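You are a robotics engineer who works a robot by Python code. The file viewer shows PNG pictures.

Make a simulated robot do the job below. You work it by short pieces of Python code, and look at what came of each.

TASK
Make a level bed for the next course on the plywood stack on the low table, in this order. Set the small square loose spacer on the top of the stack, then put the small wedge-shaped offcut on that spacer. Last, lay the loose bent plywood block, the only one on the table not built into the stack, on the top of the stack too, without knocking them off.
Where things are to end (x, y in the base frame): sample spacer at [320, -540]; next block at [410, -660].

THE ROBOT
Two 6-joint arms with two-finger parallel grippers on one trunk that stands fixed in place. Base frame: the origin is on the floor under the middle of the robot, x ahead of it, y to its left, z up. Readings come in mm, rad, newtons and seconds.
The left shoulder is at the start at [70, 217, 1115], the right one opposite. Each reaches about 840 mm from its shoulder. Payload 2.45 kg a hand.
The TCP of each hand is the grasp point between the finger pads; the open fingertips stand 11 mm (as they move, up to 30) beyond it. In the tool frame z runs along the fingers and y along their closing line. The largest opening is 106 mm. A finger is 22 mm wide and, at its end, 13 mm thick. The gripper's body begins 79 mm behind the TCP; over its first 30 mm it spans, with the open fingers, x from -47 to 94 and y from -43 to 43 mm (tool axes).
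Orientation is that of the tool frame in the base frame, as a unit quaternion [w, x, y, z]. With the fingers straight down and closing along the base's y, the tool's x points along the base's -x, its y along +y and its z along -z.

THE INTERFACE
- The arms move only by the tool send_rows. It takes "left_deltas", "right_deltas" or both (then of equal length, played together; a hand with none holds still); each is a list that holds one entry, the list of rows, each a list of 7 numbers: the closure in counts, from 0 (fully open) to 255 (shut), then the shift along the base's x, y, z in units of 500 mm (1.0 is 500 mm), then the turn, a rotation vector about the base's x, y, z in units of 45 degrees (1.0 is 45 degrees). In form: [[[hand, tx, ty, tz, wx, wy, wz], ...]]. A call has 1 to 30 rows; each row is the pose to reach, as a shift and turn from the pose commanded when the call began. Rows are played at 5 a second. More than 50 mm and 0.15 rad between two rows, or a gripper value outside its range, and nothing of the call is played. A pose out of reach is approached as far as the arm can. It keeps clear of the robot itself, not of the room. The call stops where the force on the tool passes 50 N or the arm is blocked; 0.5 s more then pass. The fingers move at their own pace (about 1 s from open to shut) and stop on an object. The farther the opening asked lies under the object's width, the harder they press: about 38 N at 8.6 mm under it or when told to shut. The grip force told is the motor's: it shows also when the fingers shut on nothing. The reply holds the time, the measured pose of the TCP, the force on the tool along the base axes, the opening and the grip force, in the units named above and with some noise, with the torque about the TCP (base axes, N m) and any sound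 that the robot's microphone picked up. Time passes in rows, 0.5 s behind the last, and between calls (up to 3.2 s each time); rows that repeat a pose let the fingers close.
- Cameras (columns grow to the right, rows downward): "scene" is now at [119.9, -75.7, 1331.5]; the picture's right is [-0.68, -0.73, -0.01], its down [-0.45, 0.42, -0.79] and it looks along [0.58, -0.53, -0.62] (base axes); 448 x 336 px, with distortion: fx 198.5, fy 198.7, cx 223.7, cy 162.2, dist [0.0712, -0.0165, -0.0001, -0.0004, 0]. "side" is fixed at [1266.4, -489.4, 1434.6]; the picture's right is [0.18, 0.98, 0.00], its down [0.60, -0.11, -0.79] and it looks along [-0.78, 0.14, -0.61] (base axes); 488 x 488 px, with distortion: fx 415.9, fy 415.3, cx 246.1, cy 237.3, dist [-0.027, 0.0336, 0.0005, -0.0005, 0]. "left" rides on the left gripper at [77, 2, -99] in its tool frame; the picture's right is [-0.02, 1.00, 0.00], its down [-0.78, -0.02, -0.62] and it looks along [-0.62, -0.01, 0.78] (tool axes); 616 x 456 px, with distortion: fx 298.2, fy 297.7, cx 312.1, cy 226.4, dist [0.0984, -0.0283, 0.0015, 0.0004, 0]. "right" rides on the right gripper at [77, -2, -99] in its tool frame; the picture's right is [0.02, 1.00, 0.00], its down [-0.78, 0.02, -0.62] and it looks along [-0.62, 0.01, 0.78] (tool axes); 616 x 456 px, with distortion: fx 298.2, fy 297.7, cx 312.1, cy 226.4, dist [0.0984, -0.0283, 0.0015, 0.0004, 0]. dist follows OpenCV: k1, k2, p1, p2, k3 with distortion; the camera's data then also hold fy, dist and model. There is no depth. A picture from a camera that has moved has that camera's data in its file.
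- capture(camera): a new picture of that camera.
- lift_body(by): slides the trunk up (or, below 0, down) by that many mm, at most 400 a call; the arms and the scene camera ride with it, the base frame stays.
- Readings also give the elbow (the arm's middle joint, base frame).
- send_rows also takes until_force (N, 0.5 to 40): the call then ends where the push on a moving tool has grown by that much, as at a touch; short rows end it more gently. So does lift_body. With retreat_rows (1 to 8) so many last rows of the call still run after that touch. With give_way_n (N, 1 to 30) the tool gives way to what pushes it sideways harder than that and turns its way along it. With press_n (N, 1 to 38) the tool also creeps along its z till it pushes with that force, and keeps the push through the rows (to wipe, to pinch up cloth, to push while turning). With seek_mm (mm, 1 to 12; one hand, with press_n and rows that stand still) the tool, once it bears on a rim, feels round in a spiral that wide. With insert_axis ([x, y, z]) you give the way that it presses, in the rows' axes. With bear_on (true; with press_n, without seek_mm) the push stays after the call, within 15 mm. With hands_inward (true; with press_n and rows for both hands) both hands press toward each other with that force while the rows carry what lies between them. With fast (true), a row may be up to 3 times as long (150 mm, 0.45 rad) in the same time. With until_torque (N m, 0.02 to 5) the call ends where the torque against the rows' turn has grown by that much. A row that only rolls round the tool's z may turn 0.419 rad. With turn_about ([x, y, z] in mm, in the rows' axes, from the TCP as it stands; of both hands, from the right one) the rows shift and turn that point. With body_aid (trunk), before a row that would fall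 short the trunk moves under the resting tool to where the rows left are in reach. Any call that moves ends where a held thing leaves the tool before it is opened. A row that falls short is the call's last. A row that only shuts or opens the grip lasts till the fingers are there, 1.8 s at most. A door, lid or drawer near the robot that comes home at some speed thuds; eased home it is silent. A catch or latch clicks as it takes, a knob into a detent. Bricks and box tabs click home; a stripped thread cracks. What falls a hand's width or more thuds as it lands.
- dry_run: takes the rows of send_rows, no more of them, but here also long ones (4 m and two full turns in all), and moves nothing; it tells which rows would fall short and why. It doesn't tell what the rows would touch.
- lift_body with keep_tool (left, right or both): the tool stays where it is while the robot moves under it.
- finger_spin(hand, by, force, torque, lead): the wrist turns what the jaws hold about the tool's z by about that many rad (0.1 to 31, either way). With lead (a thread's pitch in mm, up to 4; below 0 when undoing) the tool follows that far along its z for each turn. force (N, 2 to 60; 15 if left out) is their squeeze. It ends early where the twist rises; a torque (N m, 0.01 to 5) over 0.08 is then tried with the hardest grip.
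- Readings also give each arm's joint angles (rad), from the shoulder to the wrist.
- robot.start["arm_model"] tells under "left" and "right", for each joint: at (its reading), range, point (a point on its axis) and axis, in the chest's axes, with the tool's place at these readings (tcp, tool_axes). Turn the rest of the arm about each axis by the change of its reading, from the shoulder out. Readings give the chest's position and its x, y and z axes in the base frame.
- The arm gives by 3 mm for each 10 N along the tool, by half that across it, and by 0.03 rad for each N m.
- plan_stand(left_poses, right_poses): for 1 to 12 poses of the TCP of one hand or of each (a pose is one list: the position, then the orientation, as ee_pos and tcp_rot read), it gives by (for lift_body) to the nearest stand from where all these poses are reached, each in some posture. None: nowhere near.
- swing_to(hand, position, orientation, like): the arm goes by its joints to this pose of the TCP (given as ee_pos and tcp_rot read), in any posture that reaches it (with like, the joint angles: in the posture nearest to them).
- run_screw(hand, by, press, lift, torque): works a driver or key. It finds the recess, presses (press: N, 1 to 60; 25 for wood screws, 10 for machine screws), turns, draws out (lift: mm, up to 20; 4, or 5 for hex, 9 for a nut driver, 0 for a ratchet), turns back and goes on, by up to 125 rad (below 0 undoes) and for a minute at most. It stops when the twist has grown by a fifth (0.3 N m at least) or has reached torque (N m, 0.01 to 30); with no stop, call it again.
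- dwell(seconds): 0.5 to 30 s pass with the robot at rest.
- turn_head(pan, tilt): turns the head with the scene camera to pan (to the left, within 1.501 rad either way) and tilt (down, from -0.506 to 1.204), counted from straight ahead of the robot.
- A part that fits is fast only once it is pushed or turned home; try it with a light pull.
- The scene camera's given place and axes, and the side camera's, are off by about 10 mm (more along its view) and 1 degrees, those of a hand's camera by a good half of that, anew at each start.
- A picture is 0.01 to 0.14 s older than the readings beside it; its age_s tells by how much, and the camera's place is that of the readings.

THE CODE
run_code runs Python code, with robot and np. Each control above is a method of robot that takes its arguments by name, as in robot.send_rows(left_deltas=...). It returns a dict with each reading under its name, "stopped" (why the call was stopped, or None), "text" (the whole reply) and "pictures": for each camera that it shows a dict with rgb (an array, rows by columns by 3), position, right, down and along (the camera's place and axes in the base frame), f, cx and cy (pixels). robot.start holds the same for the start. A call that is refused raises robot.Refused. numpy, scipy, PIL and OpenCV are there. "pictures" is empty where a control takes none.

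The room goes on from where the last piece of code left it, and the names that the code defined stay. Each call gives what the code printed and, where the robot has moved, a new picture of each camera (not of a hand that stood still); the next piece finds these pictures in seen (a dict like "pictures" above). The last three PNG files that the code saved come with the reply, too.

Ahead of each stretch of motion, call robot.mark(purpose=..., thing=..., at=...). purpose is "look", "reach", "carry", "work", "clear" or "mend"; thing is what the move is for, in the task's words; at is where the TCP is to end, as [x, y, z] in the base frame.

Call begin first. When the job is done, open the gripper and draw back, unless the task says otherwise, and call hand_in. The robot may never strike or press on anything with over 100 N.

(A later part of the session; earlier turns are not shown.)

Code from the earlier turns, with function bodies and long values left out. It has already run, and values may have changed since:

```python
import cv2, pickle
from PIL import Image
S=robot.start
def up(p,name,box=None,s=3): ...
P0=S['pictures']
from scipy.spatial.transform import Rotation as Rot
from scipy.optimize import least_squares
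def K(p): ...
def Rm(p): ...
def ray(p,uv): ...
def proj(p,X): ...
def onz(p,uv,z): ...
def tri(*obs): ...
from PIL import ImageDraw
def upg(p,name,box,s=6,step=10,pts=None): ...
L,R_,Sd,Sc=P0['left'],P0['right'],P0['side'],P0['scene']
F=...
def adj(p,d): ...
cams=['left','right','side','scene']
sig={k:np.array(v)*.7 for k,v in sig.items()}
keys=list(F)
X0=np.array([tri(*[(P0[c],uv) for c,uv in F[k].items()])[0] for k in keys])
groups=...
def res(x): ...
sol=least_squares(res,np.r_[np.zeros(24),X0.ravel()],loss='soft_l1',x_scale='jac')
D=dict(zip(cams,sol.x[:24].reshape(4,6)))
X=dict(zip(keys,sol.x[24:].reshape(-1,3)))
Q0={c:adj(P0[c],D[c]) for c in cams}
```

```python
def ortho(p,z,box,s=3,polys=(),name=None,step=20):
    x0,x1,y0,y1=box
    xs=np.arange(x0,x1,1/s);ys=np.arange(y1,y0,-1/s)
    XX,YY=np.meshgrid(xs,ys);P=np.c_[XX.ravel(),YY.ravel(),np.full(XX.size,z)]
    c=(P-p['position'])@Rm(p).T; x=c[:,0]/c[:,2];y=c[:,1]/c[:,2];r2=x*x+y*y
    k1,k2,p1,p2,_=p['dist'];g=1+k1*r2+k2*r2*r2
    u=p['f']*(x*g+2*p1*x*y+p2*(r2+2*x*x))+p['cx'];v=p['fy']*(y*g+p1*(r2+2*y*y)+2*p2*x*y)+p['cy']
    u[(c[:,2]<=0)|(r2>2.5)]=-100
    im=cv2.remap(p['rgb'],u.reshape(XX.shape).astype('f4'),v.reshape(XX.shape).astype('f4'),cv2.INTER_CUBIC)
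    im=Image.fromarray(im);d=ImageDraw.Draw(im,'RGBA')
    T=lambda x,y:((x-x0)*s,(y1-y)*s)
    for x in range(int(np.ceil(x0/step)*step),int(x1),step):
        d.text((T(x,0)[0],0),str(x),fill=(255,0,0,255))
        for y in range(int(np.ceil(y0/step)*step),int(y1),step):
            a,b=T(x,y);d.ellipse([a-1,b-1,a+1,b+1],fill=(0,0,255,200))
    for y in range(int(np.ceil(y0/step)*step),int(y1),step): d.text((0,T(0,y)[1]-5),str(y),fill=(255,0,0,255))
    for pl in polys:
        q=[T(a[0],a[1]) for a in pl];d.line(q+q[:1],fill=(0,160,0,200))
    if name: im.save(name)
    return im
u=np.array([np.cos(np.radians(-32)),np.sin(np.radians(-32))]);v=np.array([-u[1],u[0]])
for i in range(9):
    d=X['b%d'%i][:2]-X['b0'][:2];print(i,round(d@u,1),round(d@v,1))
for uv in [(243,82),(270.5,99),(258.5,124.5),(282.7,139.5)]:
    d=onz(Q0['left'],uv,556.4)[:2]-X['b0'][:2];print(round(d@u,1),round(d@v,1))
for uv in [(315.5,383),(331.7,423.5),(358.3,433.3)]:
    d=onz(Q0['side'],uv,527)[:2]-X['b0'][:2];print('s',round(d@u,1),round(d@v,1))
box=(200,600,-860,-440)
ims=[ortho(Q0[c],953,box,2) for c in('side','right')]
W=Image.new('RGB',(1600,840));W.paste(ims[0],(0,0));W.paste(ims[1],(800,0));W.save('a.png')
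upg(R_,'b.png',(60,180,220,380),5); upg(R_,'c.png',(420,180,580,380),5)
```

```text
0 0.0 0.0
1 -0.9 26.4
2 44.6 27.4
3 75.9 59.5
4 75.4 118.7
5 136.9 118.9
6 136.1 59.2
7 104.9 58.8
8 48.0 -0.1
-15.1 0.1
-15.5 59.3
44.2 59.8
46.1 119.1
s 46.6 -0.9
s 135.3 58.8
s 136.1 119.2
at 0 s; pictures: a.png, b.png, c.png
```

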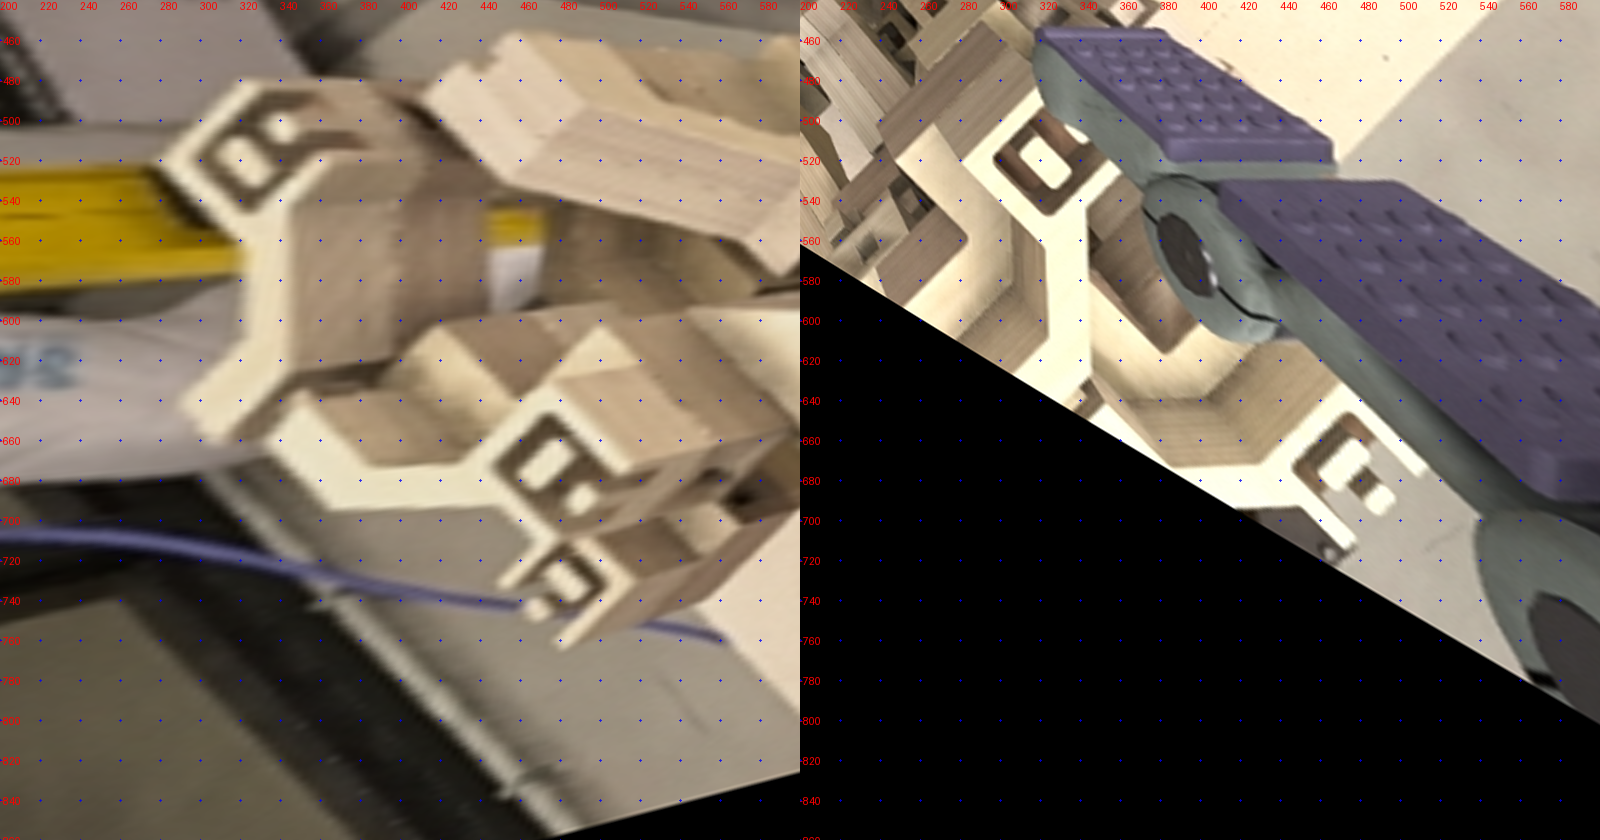

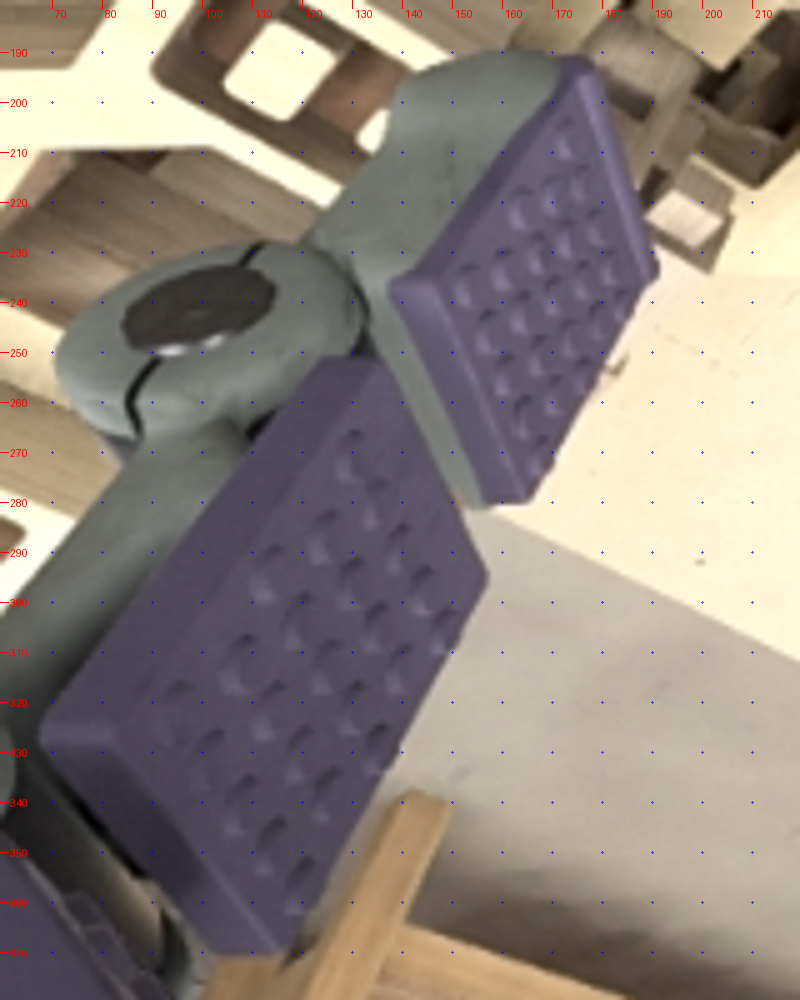

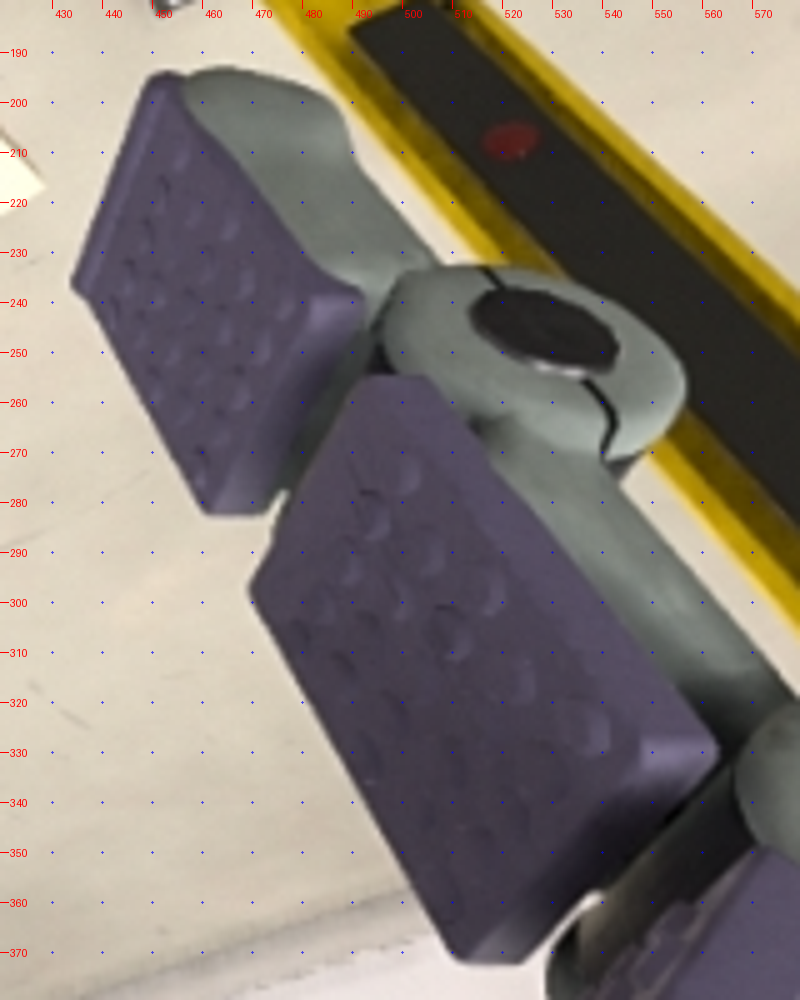

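```python
def q2R(q): return Rot.from_quat([q[1],q[2],q[3],q[0]]).as_matrix()
def R2q(R): q=Rot.from_matrix(R).as_quat(); return [float(q[3]),*map(float,q[:3])]
def tool_cam(p,r,h='right'):
    R=q2R(r[h+'_tcp_rot']);t=np.array(r[h+'_ee_pos']);q=dict(p)
    q['position']=R.T@(p['position']-t)
    for k in('right','down','along'): q[k]=R.T@p[k]
    return q
for pp in (P0['right'],Q0['right']):
    tc=tool_cam(pp,S); print(tc['position'])
    for uv,y in [((178.5,193),-53),((191.3,233.5),-53),((165.5,280),-53),((147,237),-53),((448.5,196),53),((434,236.3),53),((460.5,282),53),((482,239),53)]:
        o,d=ray(tc,uv);print((o+d*(y-o[1])/d[1]).round(1))
AM=S['arm_model']
CA=np.array(S['chest axes']).T; CP=np.array(S['chest position'])
def fk(q,dz=0,h='right'):
    m=AM[h];R=np.eye(3);t=np.zeros(3);pts=[]
    for i in range(7):
        p=np.array(m['point'][i]);a=np.array(m['axis'][i]);pts.append(R@p+t)
        if i==2: continue
        Ri=Rot.from_rotvec(a/np.linalg.norm(a)*(q[i]-m['at'][i])).as_matrix()
        t=t+R@(p-Ri@p);R=R@Ri
    c=CP+[0,0,dz]
    return CA@(R@np.array(m['tcp'])+t)+c, CA@R@np.array(m['tool_axes']).T, np.array(pts)@CA.T+c
print(fk(S['right_joint angles']))
IDX=[0,1,3,4,5,6]
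def ik(p,R,dz,q0,h='right'):
    rg=np.array(AM[h]['range'])[IDX]
    def f(x):
        q=np.zeros(7);q[IDX]=x;a,b,_=fk(q,dz,h)
        return np.r_[a-p,300*Rot.from_matrix(b@R.T).as_rotvec()]
    s=least_squares(f,np.clip(np.array(q0)[IDX],rg[:,0]+1e-3,rg[:,1]-1e-3),bounds=(rg[:,0],rg[:,1]),max_nfev=40)
    q=np.zeros(7);q[IDX]=s.x;return q,np.linalg.norm(s.fun)
RD=np.diag([-1.,1,-1])
def ori(yaw,tilt=0,roll=0): return Rot.from_euler('z',yaw,degrees=True).as_matrix()@Rot.from_euler('x',roll,degrees=True).as_matrix()@Rot.from_euler('y',-tilt,degrees=True).as_matrix()@RD
rng=np.random.default_rng(0)
def allik(p,R,dz,n=10):
    rg=np.array(AM['right']['range']);out=[]
    for i in range(n):
        q,e=ik(np.array(p,float),R,dz,S['right_joint angles'] if i==0 else rng.uniform(rg[:,0],rg[:,1]))
        if e<.5 and not any(np.abs(q-o).max()<.05 for o in out): out.append(q)
    return out
import time
t0=time.time()
for name,p,R,dzs in [('sp pick',(712,-316,560),ori(-26.4,25),(-150,-250,-350)),('sp place',(315,-530,986),ori(-45,25),(0,-150,-250)),
   ('w pick',(608,-264,565),ori(68,0),(-150,-250)),('w pick2',(608,-264,565),ori(-112,0),(-150,-250)),
   ('b pick',(745,-189,592),ori(13.7,30),(-200,-300)),('b place',(400,-680,1018),ori(2,30),(0,-200))]:
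    for dz in dzs:
        for q in allik(p,R,dz,8): print(name,dz,q.round(2),fk(q,dz)[2][3].round())
print(time.time()-t0)
```

```text
[ 79.097  -1.279 -98.261]
[ 13.  -53.    4.8]
[ -8.4 -53.    5.2]
[ -7.2 -53.  -22.9]
[ 13.8 -53.  -23.2]
[16.4 53.   1.3]
[-3.8 53.   0.9]
[ -2.  53. -26.]
[ 18.  53. -26.]
[ 78.745  -0.837 -94.667]
[ 12.6 -53.    8.1]
[ -8.4 -53.    8. ]
[ -7. -53. -20.]
[ 13.6 -53.  -19.9]
[15.1 53.   4.5]
[-5.4 53.   4.3]
[ -3.6  53.  -22.6]
[ 16.8  53.  -22.8]
(array([ 213.958, -299.06 , 1146.127]), array([[-1.   ,  0.005,  0.001],
       [ 0.005,  1.   , -0.005],
       [-0.001, -0.005, -1.   ]]), array([[  68.987, -148.361, 1114.81 ],
       [  68.931, -217.464, 1114.76 ],
       [  32.054, -292.378, 1146.375],
       [ -34.565, -467.24 , 1242.643],
       [  48.051, -425.329, 1296.878],
       [ 213.866, -298.012, 1363.046],
       [ 213.891, -298.319, 1308.041]]))
sp pick -150 [ 0.84  0.1   0.    0.72 -0.1  -1.16  0.42] [ 309. -248.  789.]
sp pick -250 [ 0.86  0.11  0.    0.99 -0.09 -1.45  0.38] [ 313. -252.  695.]
sp pick -350 [ 1.    0.12  0.    1.07 -0.09 -1.66  0.35] [ 333. -253.  629.]
sp place -250 [ 0.77  1.96  0.    1.76  1.71 -1.99  0.79] [  11. -493.  966.]
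w pick -150 [ 0.72  0.09  0.    1.01  0.07 -1.73 -1.24] [ 286. -245.  760.]
w pick -250 [ 0.8   0.1   0.    1.19  0.08 -1.99 -1.23] [ 301. -248.  679.]
w pick2 -150 [ 0.71  0.09  0.    1.01  0.07 -1.73  1.9 ] [ 285. -246.  760.]
w pick2 -250 [ 0.8   0.1   0.    1.19  0.08 -1.99  1.91] [ 301. -249.  679.]
b pick -200 [ 0.88 -0.01  0.    0.88  0.12 -1.25 -0.24] [ 317. -216.  748.]
b pick -300 [ 0.99 -0.01  0.    1.01  0.11 -1.48 -0.22] [ 333. -216.  675.]
b place -200 [ 0.07  2.1   0.    0.81  2.27 -1.58 -0.67] [  88. -474. 1068.]
2.644343137741089
at 0 s; pictures: none, as the robot has not moved
```

```python
def ik2(p,R,dz):
    out=[]
    for s in (S['right_joint angles'],[.85,.1,0,.7,0,-1.2,.4],[1.3,.9,0,1.5,.7,-1.9,.5],[.2,2,0,1,2,-1.5,0],[1,1.5,0,1.5,1.5,-1.8,-1]):
        q,e=ik(np.array(p,float),R,dz,s)
        if e<.5 and not any(np.abs(q-o).max()<.05 for o in out): out.append(q)
    return out
def show(name,p,R,dz):
    o=ik2(p,R,dz)
    print(name,dz,[(q.round(2).tolist(),fk(q,dz)[2][3].round().tolist()) for q in o])
for tilt in(20,30,40):
    for dz in(-50,-100,-150,-200):
        show('sp pick %d'%tilt,(712,-316,560),ori(-26.4,tilt),dz)
    for dz in(-50,-100,-150,-200):
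        show('b pick %d'%tilt,(745,-189,592),ori(13.7,tilt),dz)
    for yaw in(-45,-26,0):
        for dz in(0,-100,-150,-200):
            show('sp place %d yaw %d'%(tilt,yaw),(315,-535,986),ori(yaw,tilt),dz)
for dz in(0,-50,-100,-150,-200):
    show('w pick',(608,-264,565),ori(68,0),dz)
    show('w place',(320,-538,1020),ori(45,0),dz)
```

```text
sp pick 20 -50 []
sp pick 20 -100 []
sp pick 20 -150 [([0.96, 0.11, 0.0, 0.53, -0.07, -1.17, 0.4], [328.0, -251.0, 819.0])]
sp pick 20 -200 [([0.93, 0.12, 0.0, 0.74, -0.06, -1.35, 0.38], [323.0, -253.0, 761.0])]
b pick 20 -50 []
b pick 20 -100 []
b pick 20 -150 []
b pick 20 -200 [([1.12, -0.02, 0.0, 0.49, 0.07, -1.27, -0.23], [350.0, -212.0, 812.0])]
sp place 20 yaw -45 0 []
sp place 20 yaw -45 -100 []
sp place 20 yaw -45 -150 []
sp place 20 yaw -45 -200 []
sp place 20 yaw -26 0 []
sp place 20 yaw -26 -100 []
sp place 20 yaw -26 -150 []
sp place 20 yaw -26 -200 []
sp place 20 yaw 0 0 []
sp place 20 yaw 0 -100 []
sp place 20 yaw 0 -150 []
sp place 20 yaw 0 -200 []
sp pick 30 -50 []
sp pick 30 -100 [([0.8, 0.09, 0.0, 0.6, -0.18, -0.93, 0.48], [303.0, -243.0, 830.0])]
sp pick 30 -150 [([0.75, 0.09, 0.0, 0.85, -0.15, -1.12, 0.44], [292.0, -246.0, 768.0])]
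sp pick 30 -200 [([0.75, 0.1, 0.0, 1.0, -0.13, -1.27, 0.42], [293.0, -248.0, 719.0])]
b pick 30 -50 []
b pick 30 -100 [([0.94, -0.01, 0.0, 0.46, 0.15, -0.9, -0.3], [327.0, -216.0, 863.0])]
b pick 30 -150 [([0.88, -0.01, 0.0, 0.74, 0.13, -1.1, -0.26], [316.0, -216.0, 797.0])]
b pick 30 -200 [([0.88, -0.01, 0.0, 0.88, 0.12, -1.25, -0.24], [317.0, -216.0, 748.0])]
sp place 30 yaw -45 0 []
sp place 30 yaw -45 -100 []
sp place 30 yaw -45 -150 []
sp place 30 yaw -45 -200 []
sp place 30 yaw -26 0 []
sp place 30 yaw -26 -100 []
sp place 30 yaw -26 -150 []
sp place 30 yaw -26 -200 []
sp place 30 yaw 0 0 []
sp place 30 yaw 0 -100 []
sp place 30 yaw 0 -150 []
sp place 30 yaw 0 -200 []
sp pick 40 -50 [([0.79, 0.06, 0.0, 0.38, -0.44, -0.57, 0.73], [301.0, -235.0, 878.0])]
sp pick 40 -100 [([0.65, 0.07, 0.0, 0.8, -0.31, -0.82, 0.57], [271.0, -237.0, 795.0])]
sp pick 40 -150 [([0.61, 0.07, 0.0, 1.01, -0.26, -0.99, 0.51], [264.0, -239.0, 739.0])]
sp pick 40 -200 [([0.62, 0.08, 0.0, 1.15, -0.23, -1.14, 0.46], [266.0, -241.0, 691.0])]
b pick 40 -50 [([0.89, 0.01, 0.0, 0.32, 0.31, -0.55, -0.45], [318.0, -220.0, 900.0])]
b pick 40 -100 [([0.74, 0.01, 0.0, 0.75, 0.22, -0.82, -0.34], [291.0, -220.0, 814.0])]
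b pick 40 -150 [([0.71, 0.01, 0.0, 0.95, 0.19, -0.99, -0.29], [286.0, -220.0, 759.0])]
b pick 40 -200 [([0.73, 0.01, 0.0, 1.08, 0.18, -1.13, -0.26], [289.0, -220.0, 712.0])]
sp place 40 yaw -45 0 []
sp place 40 yaw -45 -100 []
sp place 40 yaw -45 -150 []
sp place 40 yaw -45 -200 []
sp place 40 yaw -26 0 []
sp place 40 yaw -26 -100 []
sp place 40 yaw -26 -150 []
sp place 40 yaw -26 -200 []
sp place 40 yaw 0 0 []
sp place 40 yaw 0 -100 []
sp place 40 yaw 0 -150 []
sp place 40 yaw 0 -200 []
w pick 0 []
w place 0 []
w pick -50 [([0.78, 0.08, 0.0, 0.59, 0.06, -1.37, -1.25], [299.0, -241.0, 875.0])]
w place -50 []
w pick -100 [([0.72, 0.09, 0.0, 0.85, 0.07, -1.57, -1.24], [286.0, -243.0, 811.0])]
w place -100 []
w pick -150 [([0.72, 0.09, 0.0, 1.01, 0.07, -1.73, -1.24], [286.0, -245.0, 760.0])]
w place -150 []
w pick -200 [([0.74, 0.1, 0.0, 1.12, 0.08, -1.86, -1.23], [291.0, -247.0, 717.0])]
w place -200 [([0.31, 2.19, 0.0, 1.36, 2.12, -2.0, -0.97], [43.0, -460.0, 1088.0])]
at 0 s; pictures: none, as the robot has not moved
```

```python
RG=np.array(AM['right']['range'])
def marg(q): return min((q-RG[:,0])[IDX].min(),(RG[:,1]-q)[IDX].min())
def cell(p,R,dz):
    o=ik2(p,R,dz)
    return '/'.join('%.1f:%.2f'%(q[1],marg(q)) for q in o).ljust(18) if o else '-'.ljust(18)
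dzs=(-300,-200,-100,0,100,200,300,350)
print(dzs)
for tilt,yaws in((0,(0,)),(25,(-135,-116,-90,-45,0,20,45,65,90))):
    for yaw in yaws:
        print(tilt,str(yaw).rjust(5),*[cell((320,-538,1005 if tilt==0 else 980),ori(yaw,tilt),dz) for dz in dzs])
print('block')
for yaw in(2,-178,-90,90):
    print(30,str(yaw).rjust(5),*[cell((405,-675,1015),ori(yaw,30),dz) for dz in dzs])
print(robot.plan_stand(right_poses=[[315,-535,986]+R2q(ori(-45,25))]))
```

```text
(-300, -200, -100, 0, 100, 200, 300, 350)
0     0 -                  -                  -                  -                  -                  -                  -                  -                 
25  -135 -                  -                  -                  -                  -                  -                  1.0:0.26           0.8:0.33          
25  -116 2.5:0.02           2.2:0.01           -                  -                  -                  -                  1.1:0.42           0.9:0.45          
25   -90 2.4:0.13           -                  -                  -                  -                  -                  1.5:0.43           1.0:0.70          
25   -45 2.2:0.20           -                  -                  -                  -                  -                  -                  -                 
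25     0 2.1:0.16           -                  -                  -                  -                  -                  -                  -                 
25    20 2.1:0.12           -                  -                  -                  -                  -                  -                  -                 
25    45 2.2:0.02           -                  -                  -                  -                  -                  -                  1.5:0.28          
25    65 -                  -                  -                  -                  -                  -                  -                  1.2:0.65          
25    90 -                  -                  -                  -                  -                  -                  1.3:0.73           1.0:0.62          
block
30     2 -                  2.1:0.44           -                  -                  -                  -                  1.5:0.56           1.1:0.93          
30  -178 -                  -                  -                  -                  -                  -                  -                  -                 
30   -90 2.5:0.03/0.6:0.06  2.3:0.24           2.1:0.43           -                  -                  1.4:0.61           1.0:0.66           0.9:0.75          
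30    90 -                  -                  -                  -                  -                  -                  -                  -                 
{'stopped': None, 'text': 'by: -300.0', 'by': -300.0, 'pictures': {}}
at 0 s; pictures: scene, side
```

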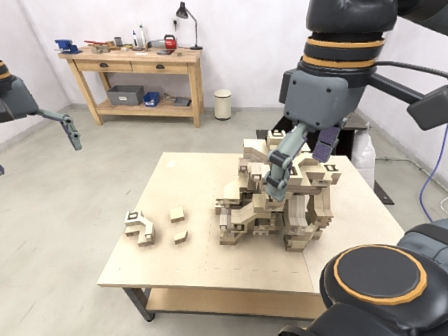

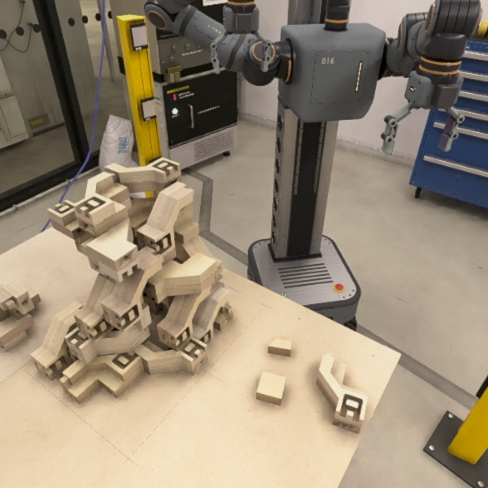

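```python
for o in [dict(side=(193,189.5),scene=(250,173)),dict(side=(160,191),scene=(263,162)),dict(right=(196,222),scene=(256,177)),
          dict(right=(256,218),scene=(216,199),side=(216,261)),dict(right=(232,202),scene=(239,199),side=(199,252)),dict(right=(273,175),scene=(223.5,227)),
          dict(side=(114.5,260.5),scene=(243,138.5)),dict(side=(136.5,245.5),scene=(243.5,146.5)),dict(right=(82,126),scene=(322,185.5)),dict(right=(163,90),scene=(290,224)),dict(right=(284,157),scene=(220,244))]:
    print(tri(*[(Q0[c],uv) for c,uv in o.items()]))
def rows_for(poses,grips,p0,R0):
    return [[float(g),*map(float,(np.array(p)-p0)/500),*map(float,Rot.from_matrix(R@R0.T).as_rotvec()/(np.pi/4))] for (p,R),g in zip(poses,grips)]
p0=np.array(S['right_ee_pos']);R0=q2R(S['right_tcp_rot'])
print(robot.dry_run(right_deltas=[rows_for([((680,-300,730),ori(-26.4,30))],[0],p0,R0)])['text'])
q0=np.array(S['right_joint angles'])
for tgt in [((680,-300,730),ori(-26.4,30)),((560,-240,850),ori(-15,30)),((480,-250,950),ori(-15,30))]:
    q1,e=ik(np.array(tgt[0],float),tgt[1],0,[.85,.1,0,.7,0,-1.2,.4]);print(q1,e)
    for s in np.linspace(0,1,11):
        p,R,J=fk(q0+s*(q1-q0));print(round(s,1),p.round(),R[:,2].round(2),'elb',J[3].round(),'wr',J[5].round())
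```

```text
(array([ 410.5, -453.5,  925.5]), [[0.4, 0.2], [0.2, -0.2]])
(array([ 415.5, -527.5,  929.5]), [[1.6, 1.1], [1.1, -0.9]])
(array([ 394.5, -464.3,  911.5]), [[-0.1, 0.3], [0.1, 0.2]])
(array([ 502.7, -408.5,  767.5]), [[3.0, 2.6], [4.3, -0.8], [3.5, 1.9]])
(array([ 453.7, -454.4,  770. ]), [[-0.5, -1.3], [-0.7, -0.3], [-0.2, -0.3]])
(array([ 465.2, -389.4,  647.6]), [[0.1, -0.5], [-0.1, -0.2]])
(array([ 601.3, -629.5,  891.6]), [[0.2, 0.1], [0.1, -0.0]])
(array([ 559.1, -587.1,  891. ]), [[0.2, 0.1], [0.1, -0.1]])
(array([ 224.3, -486. ,  993.9]), [[0.9, -9.0], [-1.7, -2.6]])
(array([ 280.5, -547.9,  707.1]), [[0.0, 0.4], [0.1, 0.1]])
(array([ 469.8, -372. ,  543.5]), [[0.2, -1.2], [-0.3, -0.7]])
right hand would fall short: row 1 (row 1: joint 2 at its end (1 is at the shoulder); short by 331.0 mm and 0.367 rad; another posture of the arm reaches the last pose; with body_aid the robot looks for a place from which the rows are in reach)
[ 0.6    0.075  0.     1.159 -0.156 -1.283  0.441] 4.091836440966634e-13
0.0 [ 214. -299. 1146.] [ 0. -0. -1.] elb [ -35. -467. 1243.] wr [ 214. -298. 1363.]
0.1 [ 289. -325. 1160.] [ 0.23  0.05 -0.97] elb [   9. -495. 1208.] wr [ 240. -336. 1371.]
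0.2 [ 364. -354. 1170.] [ 0.42  0.1  -0.9 ] elb [  55. -511. 1169.] wr [ 273. -376. 1366.]
0.3 [ 436. -385. 1168.] [ 0.56  0.13 -0.82] elb [  99. -515. 1126.] wr [ 314. -413. 1346.]
0.4 [ 504. -417. 1149.] [ 0.66  0.12 -0.74] elb [ 141. -506. 1081.] wr [ 361. -443. 1310.]
0.5 [ 564. -443. 1107.] [ 0.71  0.08 -0.7 ] elb [ 179. -484. 1036.] wr [ 411. -460. 1260.]
0.6 [ 615. -456. 1045.] [ 0.71  0.02 -0.7 ] elb [ 211. -451.  993.] wr [ 462. -460. 1198.]
0.7 [ 654. -451.  967.] [ 0.67 -0.05 -0.74] elb [ 235. -408.  955.] wr [ 508. -440. 1127.]
0.8 [ 677. -423.  882.] [ 0.61 -0.11 -0.79] elb [ 252. -357.  924.] wr [ 546. -398. 1053.]
0.9 [ 686. -372.  800.] [ 0.52 -0.17 -0.83] elb [ 260. -300.  900.] wr [ 572. -335.  981.]
1.0 [ 680. -300.  730.] [ 0.45 -0.22 -0.87] elb [ 261. -240.  886.] wr [ 583. -252.  918.]
[ 0.34  -0.029  0.     1.965 -0.162 -1.792  0.187] 1.233354989460822e-12
0.0 [ 214. -299. 1146.] [ 0. -0. -1.] elb [ -35. -467. 1243.] wr [ 214. -298. 1363.]
0.1 [ 272. -320. 1135.] [ 0.13 -0.02 -0.99] elb [  14. -496. 1208.] wr [ 243. -316. 1350.]
0.2 [ 331. -333. 1121.] [ 0.27 -0.01 -0.96] elb [  62. -512. 1165.] wr [ 274. -332. 1330.]
0.3 [ 389. -339. 1103.] [ 0.38  0.02 -0.92] elb [ 106. -514. 1116.] wr [ 307. -342. 1304.]
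0.4 [ 442. -339. 1081.] [ 0.48  0.04 -0.88] elb [ 145. -502. 1064.] wr [ 339. -347. 1271.]
0.5 [ 489. -335. 1053.] [ 0.55  0.05 -0.84] elb [ 175. -477. 1011.] wr [ 370. -345. 1234.]
0.6 [ 526. -327. 1018.] [ 0.59  0.04 -0.8 ] elb [ 197. -439.  961.] wr [ 397. -334. 1193.]
0.7 [ 553. -314.  978.] [ 0.61  0.01 -0.79] elb [ 210. -391.  916.] wr [ 420. -316. 1150.]
0.8 [ 568. -296.  935.] [ 0.6  -0.03 -0.8 ] elb [ 213. -335.  881.] wr [ 438. -288. 1108.]
0.9 [ 570. -271.  891.] [ 0.56 -0.08 -0.83] elb [ 208. -273.  856.] wr [ 450. -253. 1070.]
1.0 [ 560. -240.  850.] [ 0.48 -0.13 -0.87] elb [ 196. -209.  844.] wr [ 455. -212. 1038.]
[ 0.322 -0.294  0.     2.337 -0.53  -2.007 -0.104] 33.66574327966795
0.0 [ 214. -299. 1146.] [ 0. -0. -1.] elb [ -35. -467. 1243.] wr [ 214. -298. 1363.]
0.1 [ 270. -321. 1126.] [ 0.13 -0.06 -0.99] elb [  19. -499. 1203.] wr [ 242. -308. 1340.]
0.2 [ 329. -329. 1106.] [ 0.27 -0.07 -0.96] elb [  73. -514. 1154.] wr [ 270. -313. 1314.]
0.3 [ 384. -325. 1088.] [ 0.41 -0.06 -0.91] elb [ 121. -511. 1098.] wr [ 295. -312. 1285.]
0.4 [ 433. -314. 1071.] [ 0.53 -0.04 -0.85] elb [ 162. -492. 1040.] wr [ 317. -306. 1255.]
0.5 [ 472. -299. 1056.] [ 0.63 -0.02 -0.78] elb [ 193. -455.  983.] wr [ 336. -294. 1224.]
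0.6 [ 499. -284. 1039.] [ 0.69 -0.03 -0.72] elb [ 212. -405.  931.] wr [ 350. -278. 1196.]
0.7 [ 515. -271. 1019.] [ 0.72 -0.06 -0.69] elb [ 220. -344.  890.] wr [ 359. -258. 1169.]
0.8 [ 517. -260.  995.] [ 0.7  -0.11 -0.7 ] elb [ 217. -275.  862.] wr [ 365. -236. 1147.]
0.9 [ 506. -247.  967.] [ 0.64 -0.16 -0.75] elb [ 205. -203.  849.] wr [ 367. -213. 1130.]
1.0 [ 480. -232.  938.] [ 0.53 -0.19 -0.83] elb [ 187. -131.  854.] wr [ 366. -190. 1117.]
at 0 s; pictures: scene, side
```

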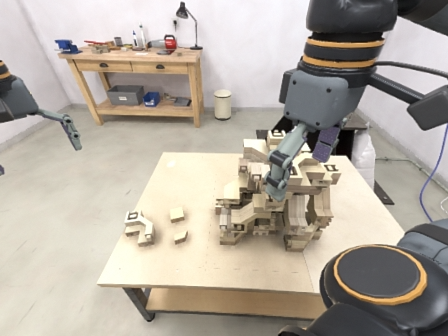

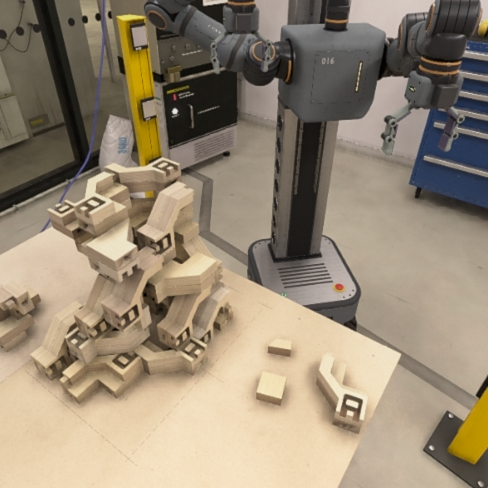

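```python
from matplotlib.path import Path as MP
```

```text
Traceback (most recent call last):
  File "code10", line 2, in <module>
    from matplotlib.path import Path as MP
ModuleNotFoundError: No module named 'matplotlib'
at 0 s; pictures: none, as the robot has not moved
```

```python
LOW=np.array([(-15,0),(47,0),(105,59.5),(136,59.5),(136,119),(45.5,119),(45,59.5),(-15,59.5)],float)
UPP=np.array([(0,0),(47,0),(105,59.5),(136,59.5),(136,119),(75.5,119),(75.5,59.5),(44.5,27),(0,27)],float)
def r2(a): a=np.radians(a);return np.array([[np.cos(a),-np.sin(a)],[np.sin(a),np.cos(a)]])
def fit2(loc,w):
    loc=np.array(loc,float);w=np.array(w)[:,:2]
    a=loc-loc.mean(0);b=w-w.mean(0);ang=np.degrees(np.arctan2((a[:,0]*b[:,1]-a[:,1]*b[:,0]).sum(),(a*b).sum()))
    return ang,w.mean(0)-r2(ang)@loc.mean(0)
LB={0:(0,0),1:(0,27),2:(44.5,27),3:(75.5,59.5),4:(75.5,119),5:(136,119),6:(136,59.5),7:(105,59.5),8:(47,0),'i':(105,89.3),'j':(130,89.3)}
poseA=fit2([LB[i] for i in(4,3,2,8,7)],[X['A%s'%i] for i in(4,3,2,8,7)])
poseB=fit2([LB[i] for i in(2,3,'i','j')],[X['B%s'%i] for i in(2,3,'i','j')])
poseL=fit2([LB[i] for i in range(9)],[X['b%s'%i] for i in range(9)])
print(poseA,poseB,poseL)
def tf(pose,P): return np.array(P)@r2(pose[0]).T+pose[1]
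def prism(P,z0,z1):
    out=[]
    for a,b in zip(P,np.roll(P,-1,0)):
        for s in np.linspace(0,1,int(np.linalg.norm(b-a)/10)+2):
            for z in np.linspace(z0,z1,int((z1-z0)/15)+2): out.append([*(a+s*(b-a)),z])
    return out
OB=np.array(prism(tf(poseA,LOW),830,923)+prism(tf(poseA,UPP),923,953)+prism(tf(poseB,LOW),893,923)+prism(tf(poseB,UPP),923,953)
 +prism(np.array([(365,-480),(400,-440),(455,-490),(415,-530.)]),530,928)
 +prism(np.array([(559,-587),(601,-630),(540,-692),(500,-620.)]),530,892)
 +prism(np.array([(440,-440),(495,-390),(560,-460),(560,-560.)]),530,770)
 +prism(np.array([(340,-450),(450,-360),(640,-500),(700,-650),(300,-800),(160,-660),(270,-540.)]),530,720))
def clear(q,dz):
    p,R,J=fk(q,dz);ch=[J[2],J[3],J[4],J[5],p-80*R[:,2]]
    P=np.concatenate([np.linspace(a,b,10) for a,b in zip(ch,ch[1:])])+[0,-7,0]
    return np.linalg.norm(P[:,None]-OB[None],axis=2).min()
for tgt in [((680,-300,730),ori(-26.4,30)),((640,-280,730),ori(-26.4,30)),((620,-260,740),ori(-26.4,30)),((600,-240,760),ori(-26.4,30)),((660,-270,850),ori(-26.4,30)),((560,-240,850),ori(-15,30))]:
    q1,e=ik(np.array(tgt[0],float),tgt[1],0,[.85,.1,0,.7,0,-1.2,.4])
    print(tgt[0],q1,round(e),[round(clear(q0+s*(q1-q0),0)) for s in np.linspace(0,1,16)])
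upg(Sd,'a.png',(130,0,300,100),7,pts=fk(q0)[2])
```

```text
(np.float64(44.87657254588228), array([ 310.808, -658.826])) (np.float64(-44.96599476164521), array([ 334.436, -660.779])) (np.float64(-32.08499773789021), array([ 678.865, -180.563]))
(680, -300, 730) [ 0.6    0.075  0.     1.159 -0.156 -1.283  0.441] 0 [341, 328, 318, 309, 271, 229, 188, 149, 115, 89, 64, 63, 66, 91, 137, 180]
(640, -280, 730) [ 0.448  0.036  0.     1.396 -0.191 -1.37   0.445] 0 [341, 324, 310, 298, 266, 224, 182, 142, 109, 84, 63, 74, 81, 110, 152, 165]
(620, -260, 740) [ 0.387 -0.017  0.     1.518 -0.244 -1.431  0.438] 0 [341, 323, 306, 292, 261, 218, 175, 136, 105, 82, 69, 90, 99, 131, 157, 171]
(600, -240, 760) [ 0.34  -0.086  0.     1.645 -0.309 -1.508  0.413] 0 [341, 321, 302, 287, 255, 211, 167, 129, 102, 83, 81, 104, 121, 154, 170, 185]
(660, -270, 850) [ 0.648  0.011  0.     1.47  -0.214 -1.639  0.389] 0 [341, 326, 313, 302, 266, 224, 182, 144, 113, 95, 82, 91, 103, 128, 166, 212]
(560, -240, 850) [ 0.34  -0.029  0.     1.965 -0.162 -1.792  0.187] 0 [341, 319, 299, 282, 260, 216, 175, 138, 111, 100, 97, 114, 143, 165, 195, 216]
at 0 s; pictures: a.png
```

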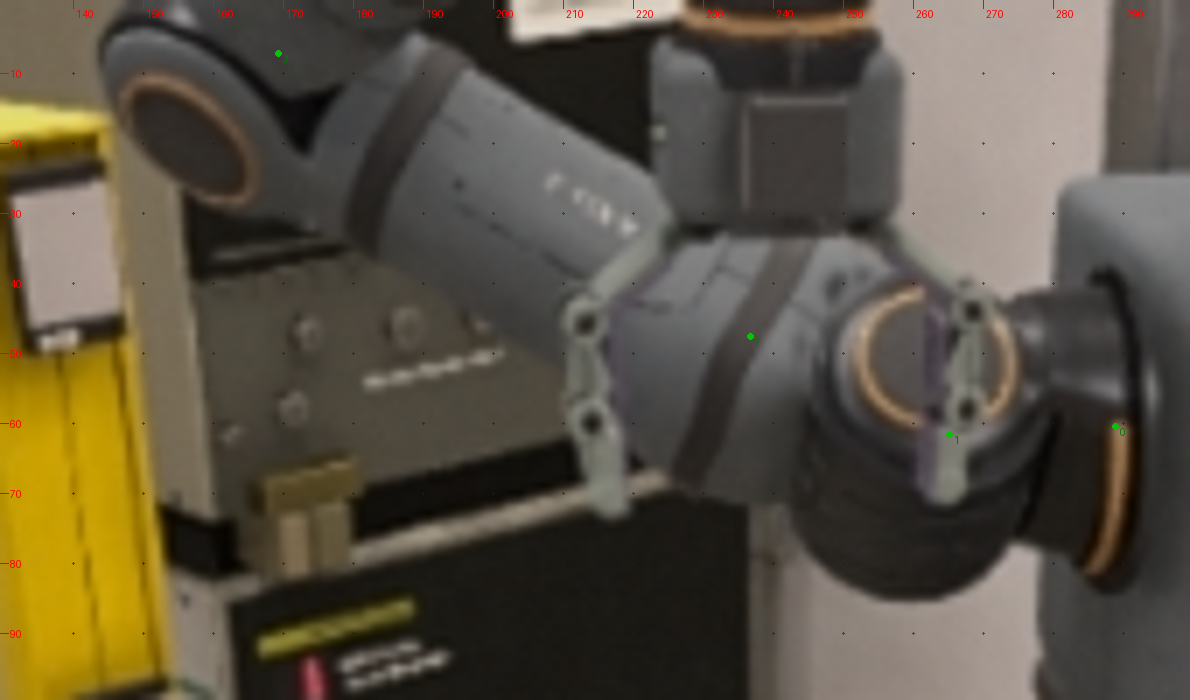

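```python
for tgt in [((680,-290,950),ori(-26.4,30)),((720,-300,1000),ori(-26.4,30)),((740,-310,1040),ori(-26.4,30)),((720,-290,1050),ori(-26.4,40)),((720,-290,1080),ori(-20,45)),((520,-220,820),ori(-10,35)),((520,-220,900),ori(-10,45))]:
    q1,e=ik(np.array(tgt[0],float),tgt[1],0,[.85,.1,0,.7,0,-1.2,.4])
    ss=np.linspace(0,1,16);PP=np.array([fk(q0+s*(q1-q0))[0] for s in ss]);d=PP[-1]-PP[0];d/=np.linalg.norm(d)
    print(tgt[0],q1,round(e),min([round(clear(q0+s*(q1-q0),0)) for s in ss]),'dev',np.linalg.norm(np.cross(PP-PP[0],d),axis=1).max().round(),'zmax',PP[:,2].max().round())
```

```text
(680, -290, 950) [ 0.891  0.062  0.     1.386 -0.171 -1.792  0.342] 0 94 dev 179.0 zmax 1176.0
(720, -300, 1000) [ 1.128  0.072  0.     1.099 -0.169 -1.739  0.332] 0 107 dev 209.0 zmax 1211.0
(740, -310, 1040) [ 1.308  0.083  0.     0.877 -0.168 -1.693  0.322] 0 123 dev 231.0 zmax 1239.0
(720, -290, 1050) [ 1.104  0.024  0.     1.261 -0.271 -1.711  0.313] 0 103 dev 185.0 zmax 1208.0
(720, -290, 1080) [ 1.095  0.05   0.     1.352 -0.198 -1.686  0.211] 0 103 dev 165.0 zmax 1208.0
(520, -220, 820) [ 0.091 -0.131  0.     2.144 -0.213 -1.62   0.066] 0 105 dev 116.0 zmax 1146.0
(520, -220, 900) [ 0.135 -0.236  0.     2.303 -0.31  -1.626 -0.042] 0 113 dev 82.0 zmax 1146.0
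at 0 s; pictures: none, as the robot has not moved
```

```python
tgt=(np.array([660.,-285,900]),ori(-26.4,30))
q1,e=ik(tgt[0],tgt[1],120,[.85,.1,0,.7,0,-1.2,.4])
cl=[round(clear(q0+s*(q1-q0),120)) for s in np.linspace(0,1,16)];print(q1,e,cl)
assert min(cl)>125
def brief(r):
    print({k:r[k] for k in r if k.startswith('right') or k in('stopped','time_s','chest position') or 'sound' in k})
robot.mark(purpose='reach',thing='small square loose spacer',at=[712,-316,562])
r=robot.lift_body(by=120);brief(r)
r=robot.swing_to(hand='right',position=tgt[0].tolist(),orientation=R2q(tgt[1]),like=q1.tolist());print(r['text'])
```

```text
[ 0.559  0.049  0.     1.383 -0.176 -1.465  0.42 ] 3.5338745140195276e-13 [443, 433, 423, 397, 362, 321, 281, 242, 208, 182, 165, 153, 155, 167, 185, 218]
{'stopped': None, 'time_s': 2.2, 'right_ee_pos': [213.2, -306.6, 1265.0], 'right_tcp_rot': [0.002, 0.003, 1.0, 0.001], 'right_wrist_force': [0.0, -0.7, 0.9], 'right_moment': [-0.01, 0.01, 0.01], 'right_finger_gap': 105.9, 'right_gripper_force': 0.1, 'right_joint angles': [0.862, 2.136, 0.0, 2.339, 2.522, -1.881, 0.667], 'right_elbow': [-34.7, -469.9, 1358.9], 'chest position': [-1.7, -8.1, 1237.1]}
time_s: 6.8
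left_ee_pos: [605.8, -34.5, 1219.6]
left_tcp_rot: [0.0, 0.003, 1.0, 0.0]
left_wrist_force: [-0.3, 0.0, 1.1]
left_moment: [0.0, 0.01, 0.0]
left_finger_gap: 106.1
left_gripper_force: 0.0
left_joint angles: [1.892, -0.4, 0.0, 0.063, 0.138, -1.925, 0.424]
left_elbow: [324.0, 101.6, 1347.5]
right_ee_pos: [660.4, -286.4, 900.4]
right_tcp_rot: [0.251, 0.22, 0.941, -0.059]
right_wrist_force: [0.1, 0.7, -0.5]
right_moment: [0.03, 0.02, -0.01]
right_finger_gap: 105.9
right_gripper_force: 0.0
right_joint angles: [0.559, 0.038, 0.0, 1.388, -0.192, -1.47, 0.421]
right_elbow: [250.7, -229.9, 999.0]
trunk travel left (down, up): [-708.0, 232.0]
chest position: [-0.2, -7.5, 1236.4]
chest axes: [[1.0, -0.0003, 0.0005], [0.0003, 1.0, 0.0062], [-0.0005, -0.0062, 1.0]]
head pan, tilt: [-0.749, 0.66]
at 7 s; pictures: scene, right, left, side
```

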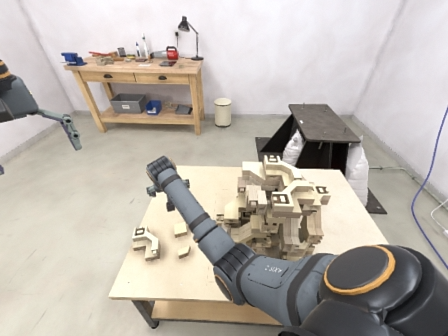

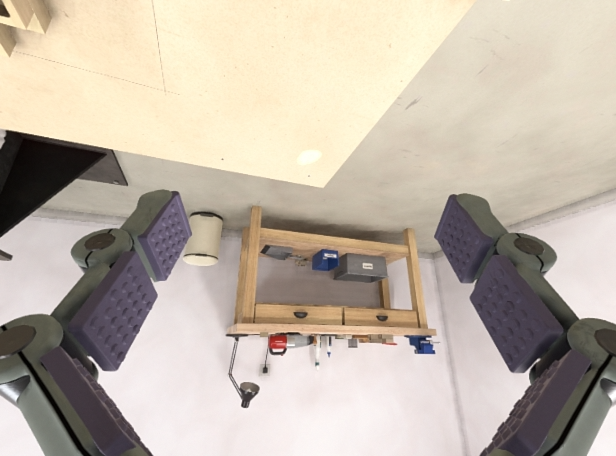

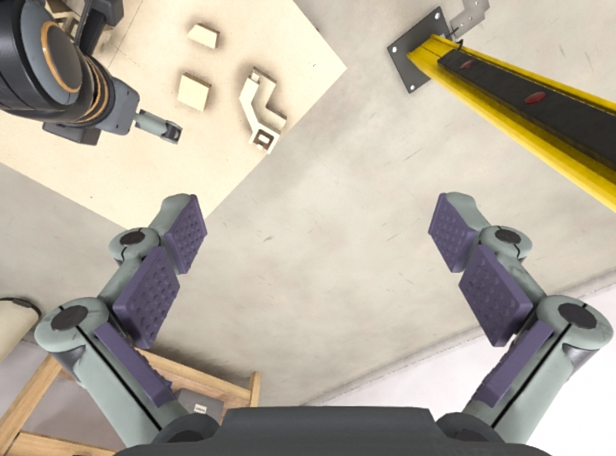

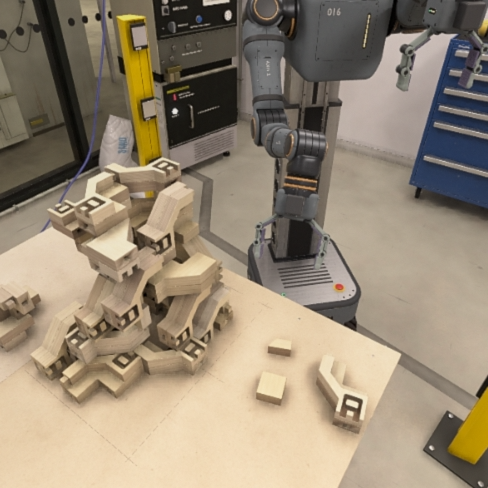

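```python
P1=dict(seen);S1=r
r=robot.lift_body(by=-220);brief(r);S2=r
```

```text
{'stopped': None, 'time_s': 10.2, 'right_ee_pos': [659.5, -285.1, 680.1], 'right_tcp_rot': [0.252, 0.221, 0.94, -0.058], 'right_wrist_force': [-0.7, 0.5, 0.6], 'right_moment': [0.0, 0.01, 0.0], 'right_finger_gap': 105.9, 'right_gripper_force': 0.1, 'right_joint angles': [0.559, 0.038, 0.0, 1.389, -0.19, -1.471, 0.421], 'right_elbow': [252.8, -225.9, 777.3], 'chest position': [0.3, -7.4, 1016.6]}
at 10 s; pictures: scene, right, left, side
```

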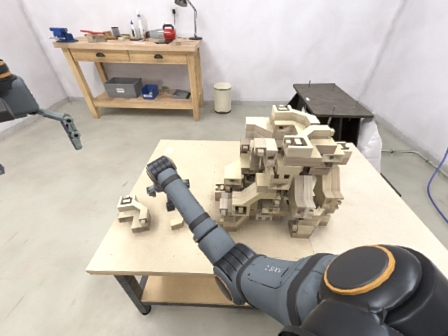

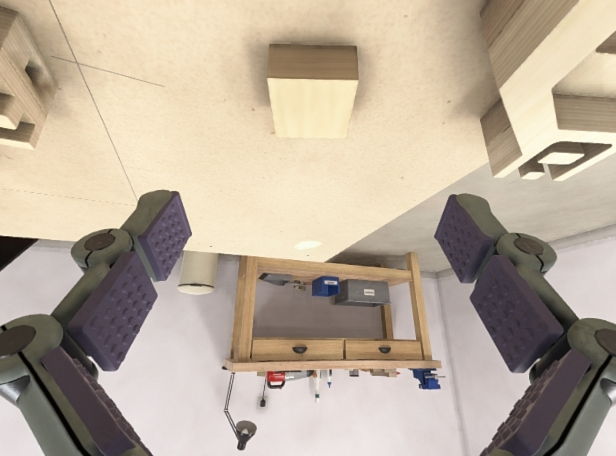

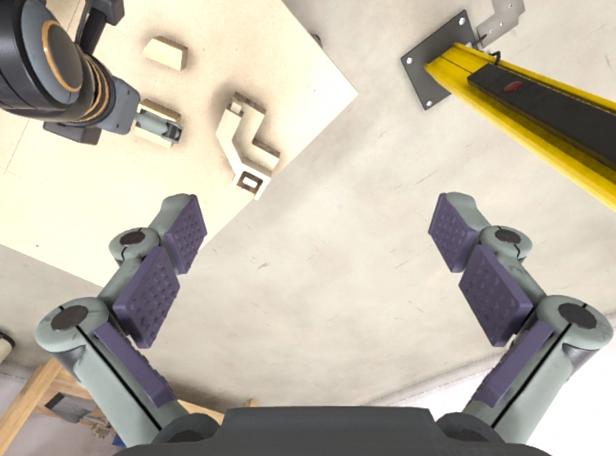

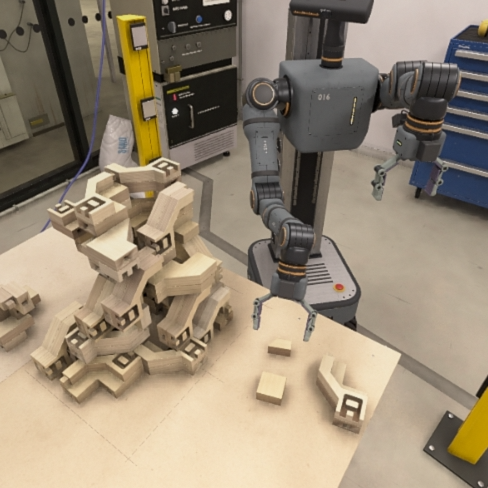

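```python
P2=dict(seen)
pts=np.array([X[k] for k in('s0','s1','s2','s3','b2','b3','b5','b6','b7')])
upg(adj(P2['right'],D['right']),'a.png',(250,20,616,200),4,pts=pts)
Rr=q2R(S2['right_tcp_rot']);pr=np.array(S2['right_ee_pos'])
tips=np.array([pr+Rr@np.array([x,y,11]) for y in(-53,53) for x in(-11,11)])
upg(Q0['side'],'b.png',(240,270,330,360),10,pts=tips)
upg(adj(P2['scene'],D['scene']),'c.png',(230,95,360,185),10,pts=np.array([X[k] for k in('A4','A3','A2','A8','A7','Ai','B2','B3','Bi','Bj')]))
```

```text
at 10 s; pictures: a.png, b.png, c.png
```

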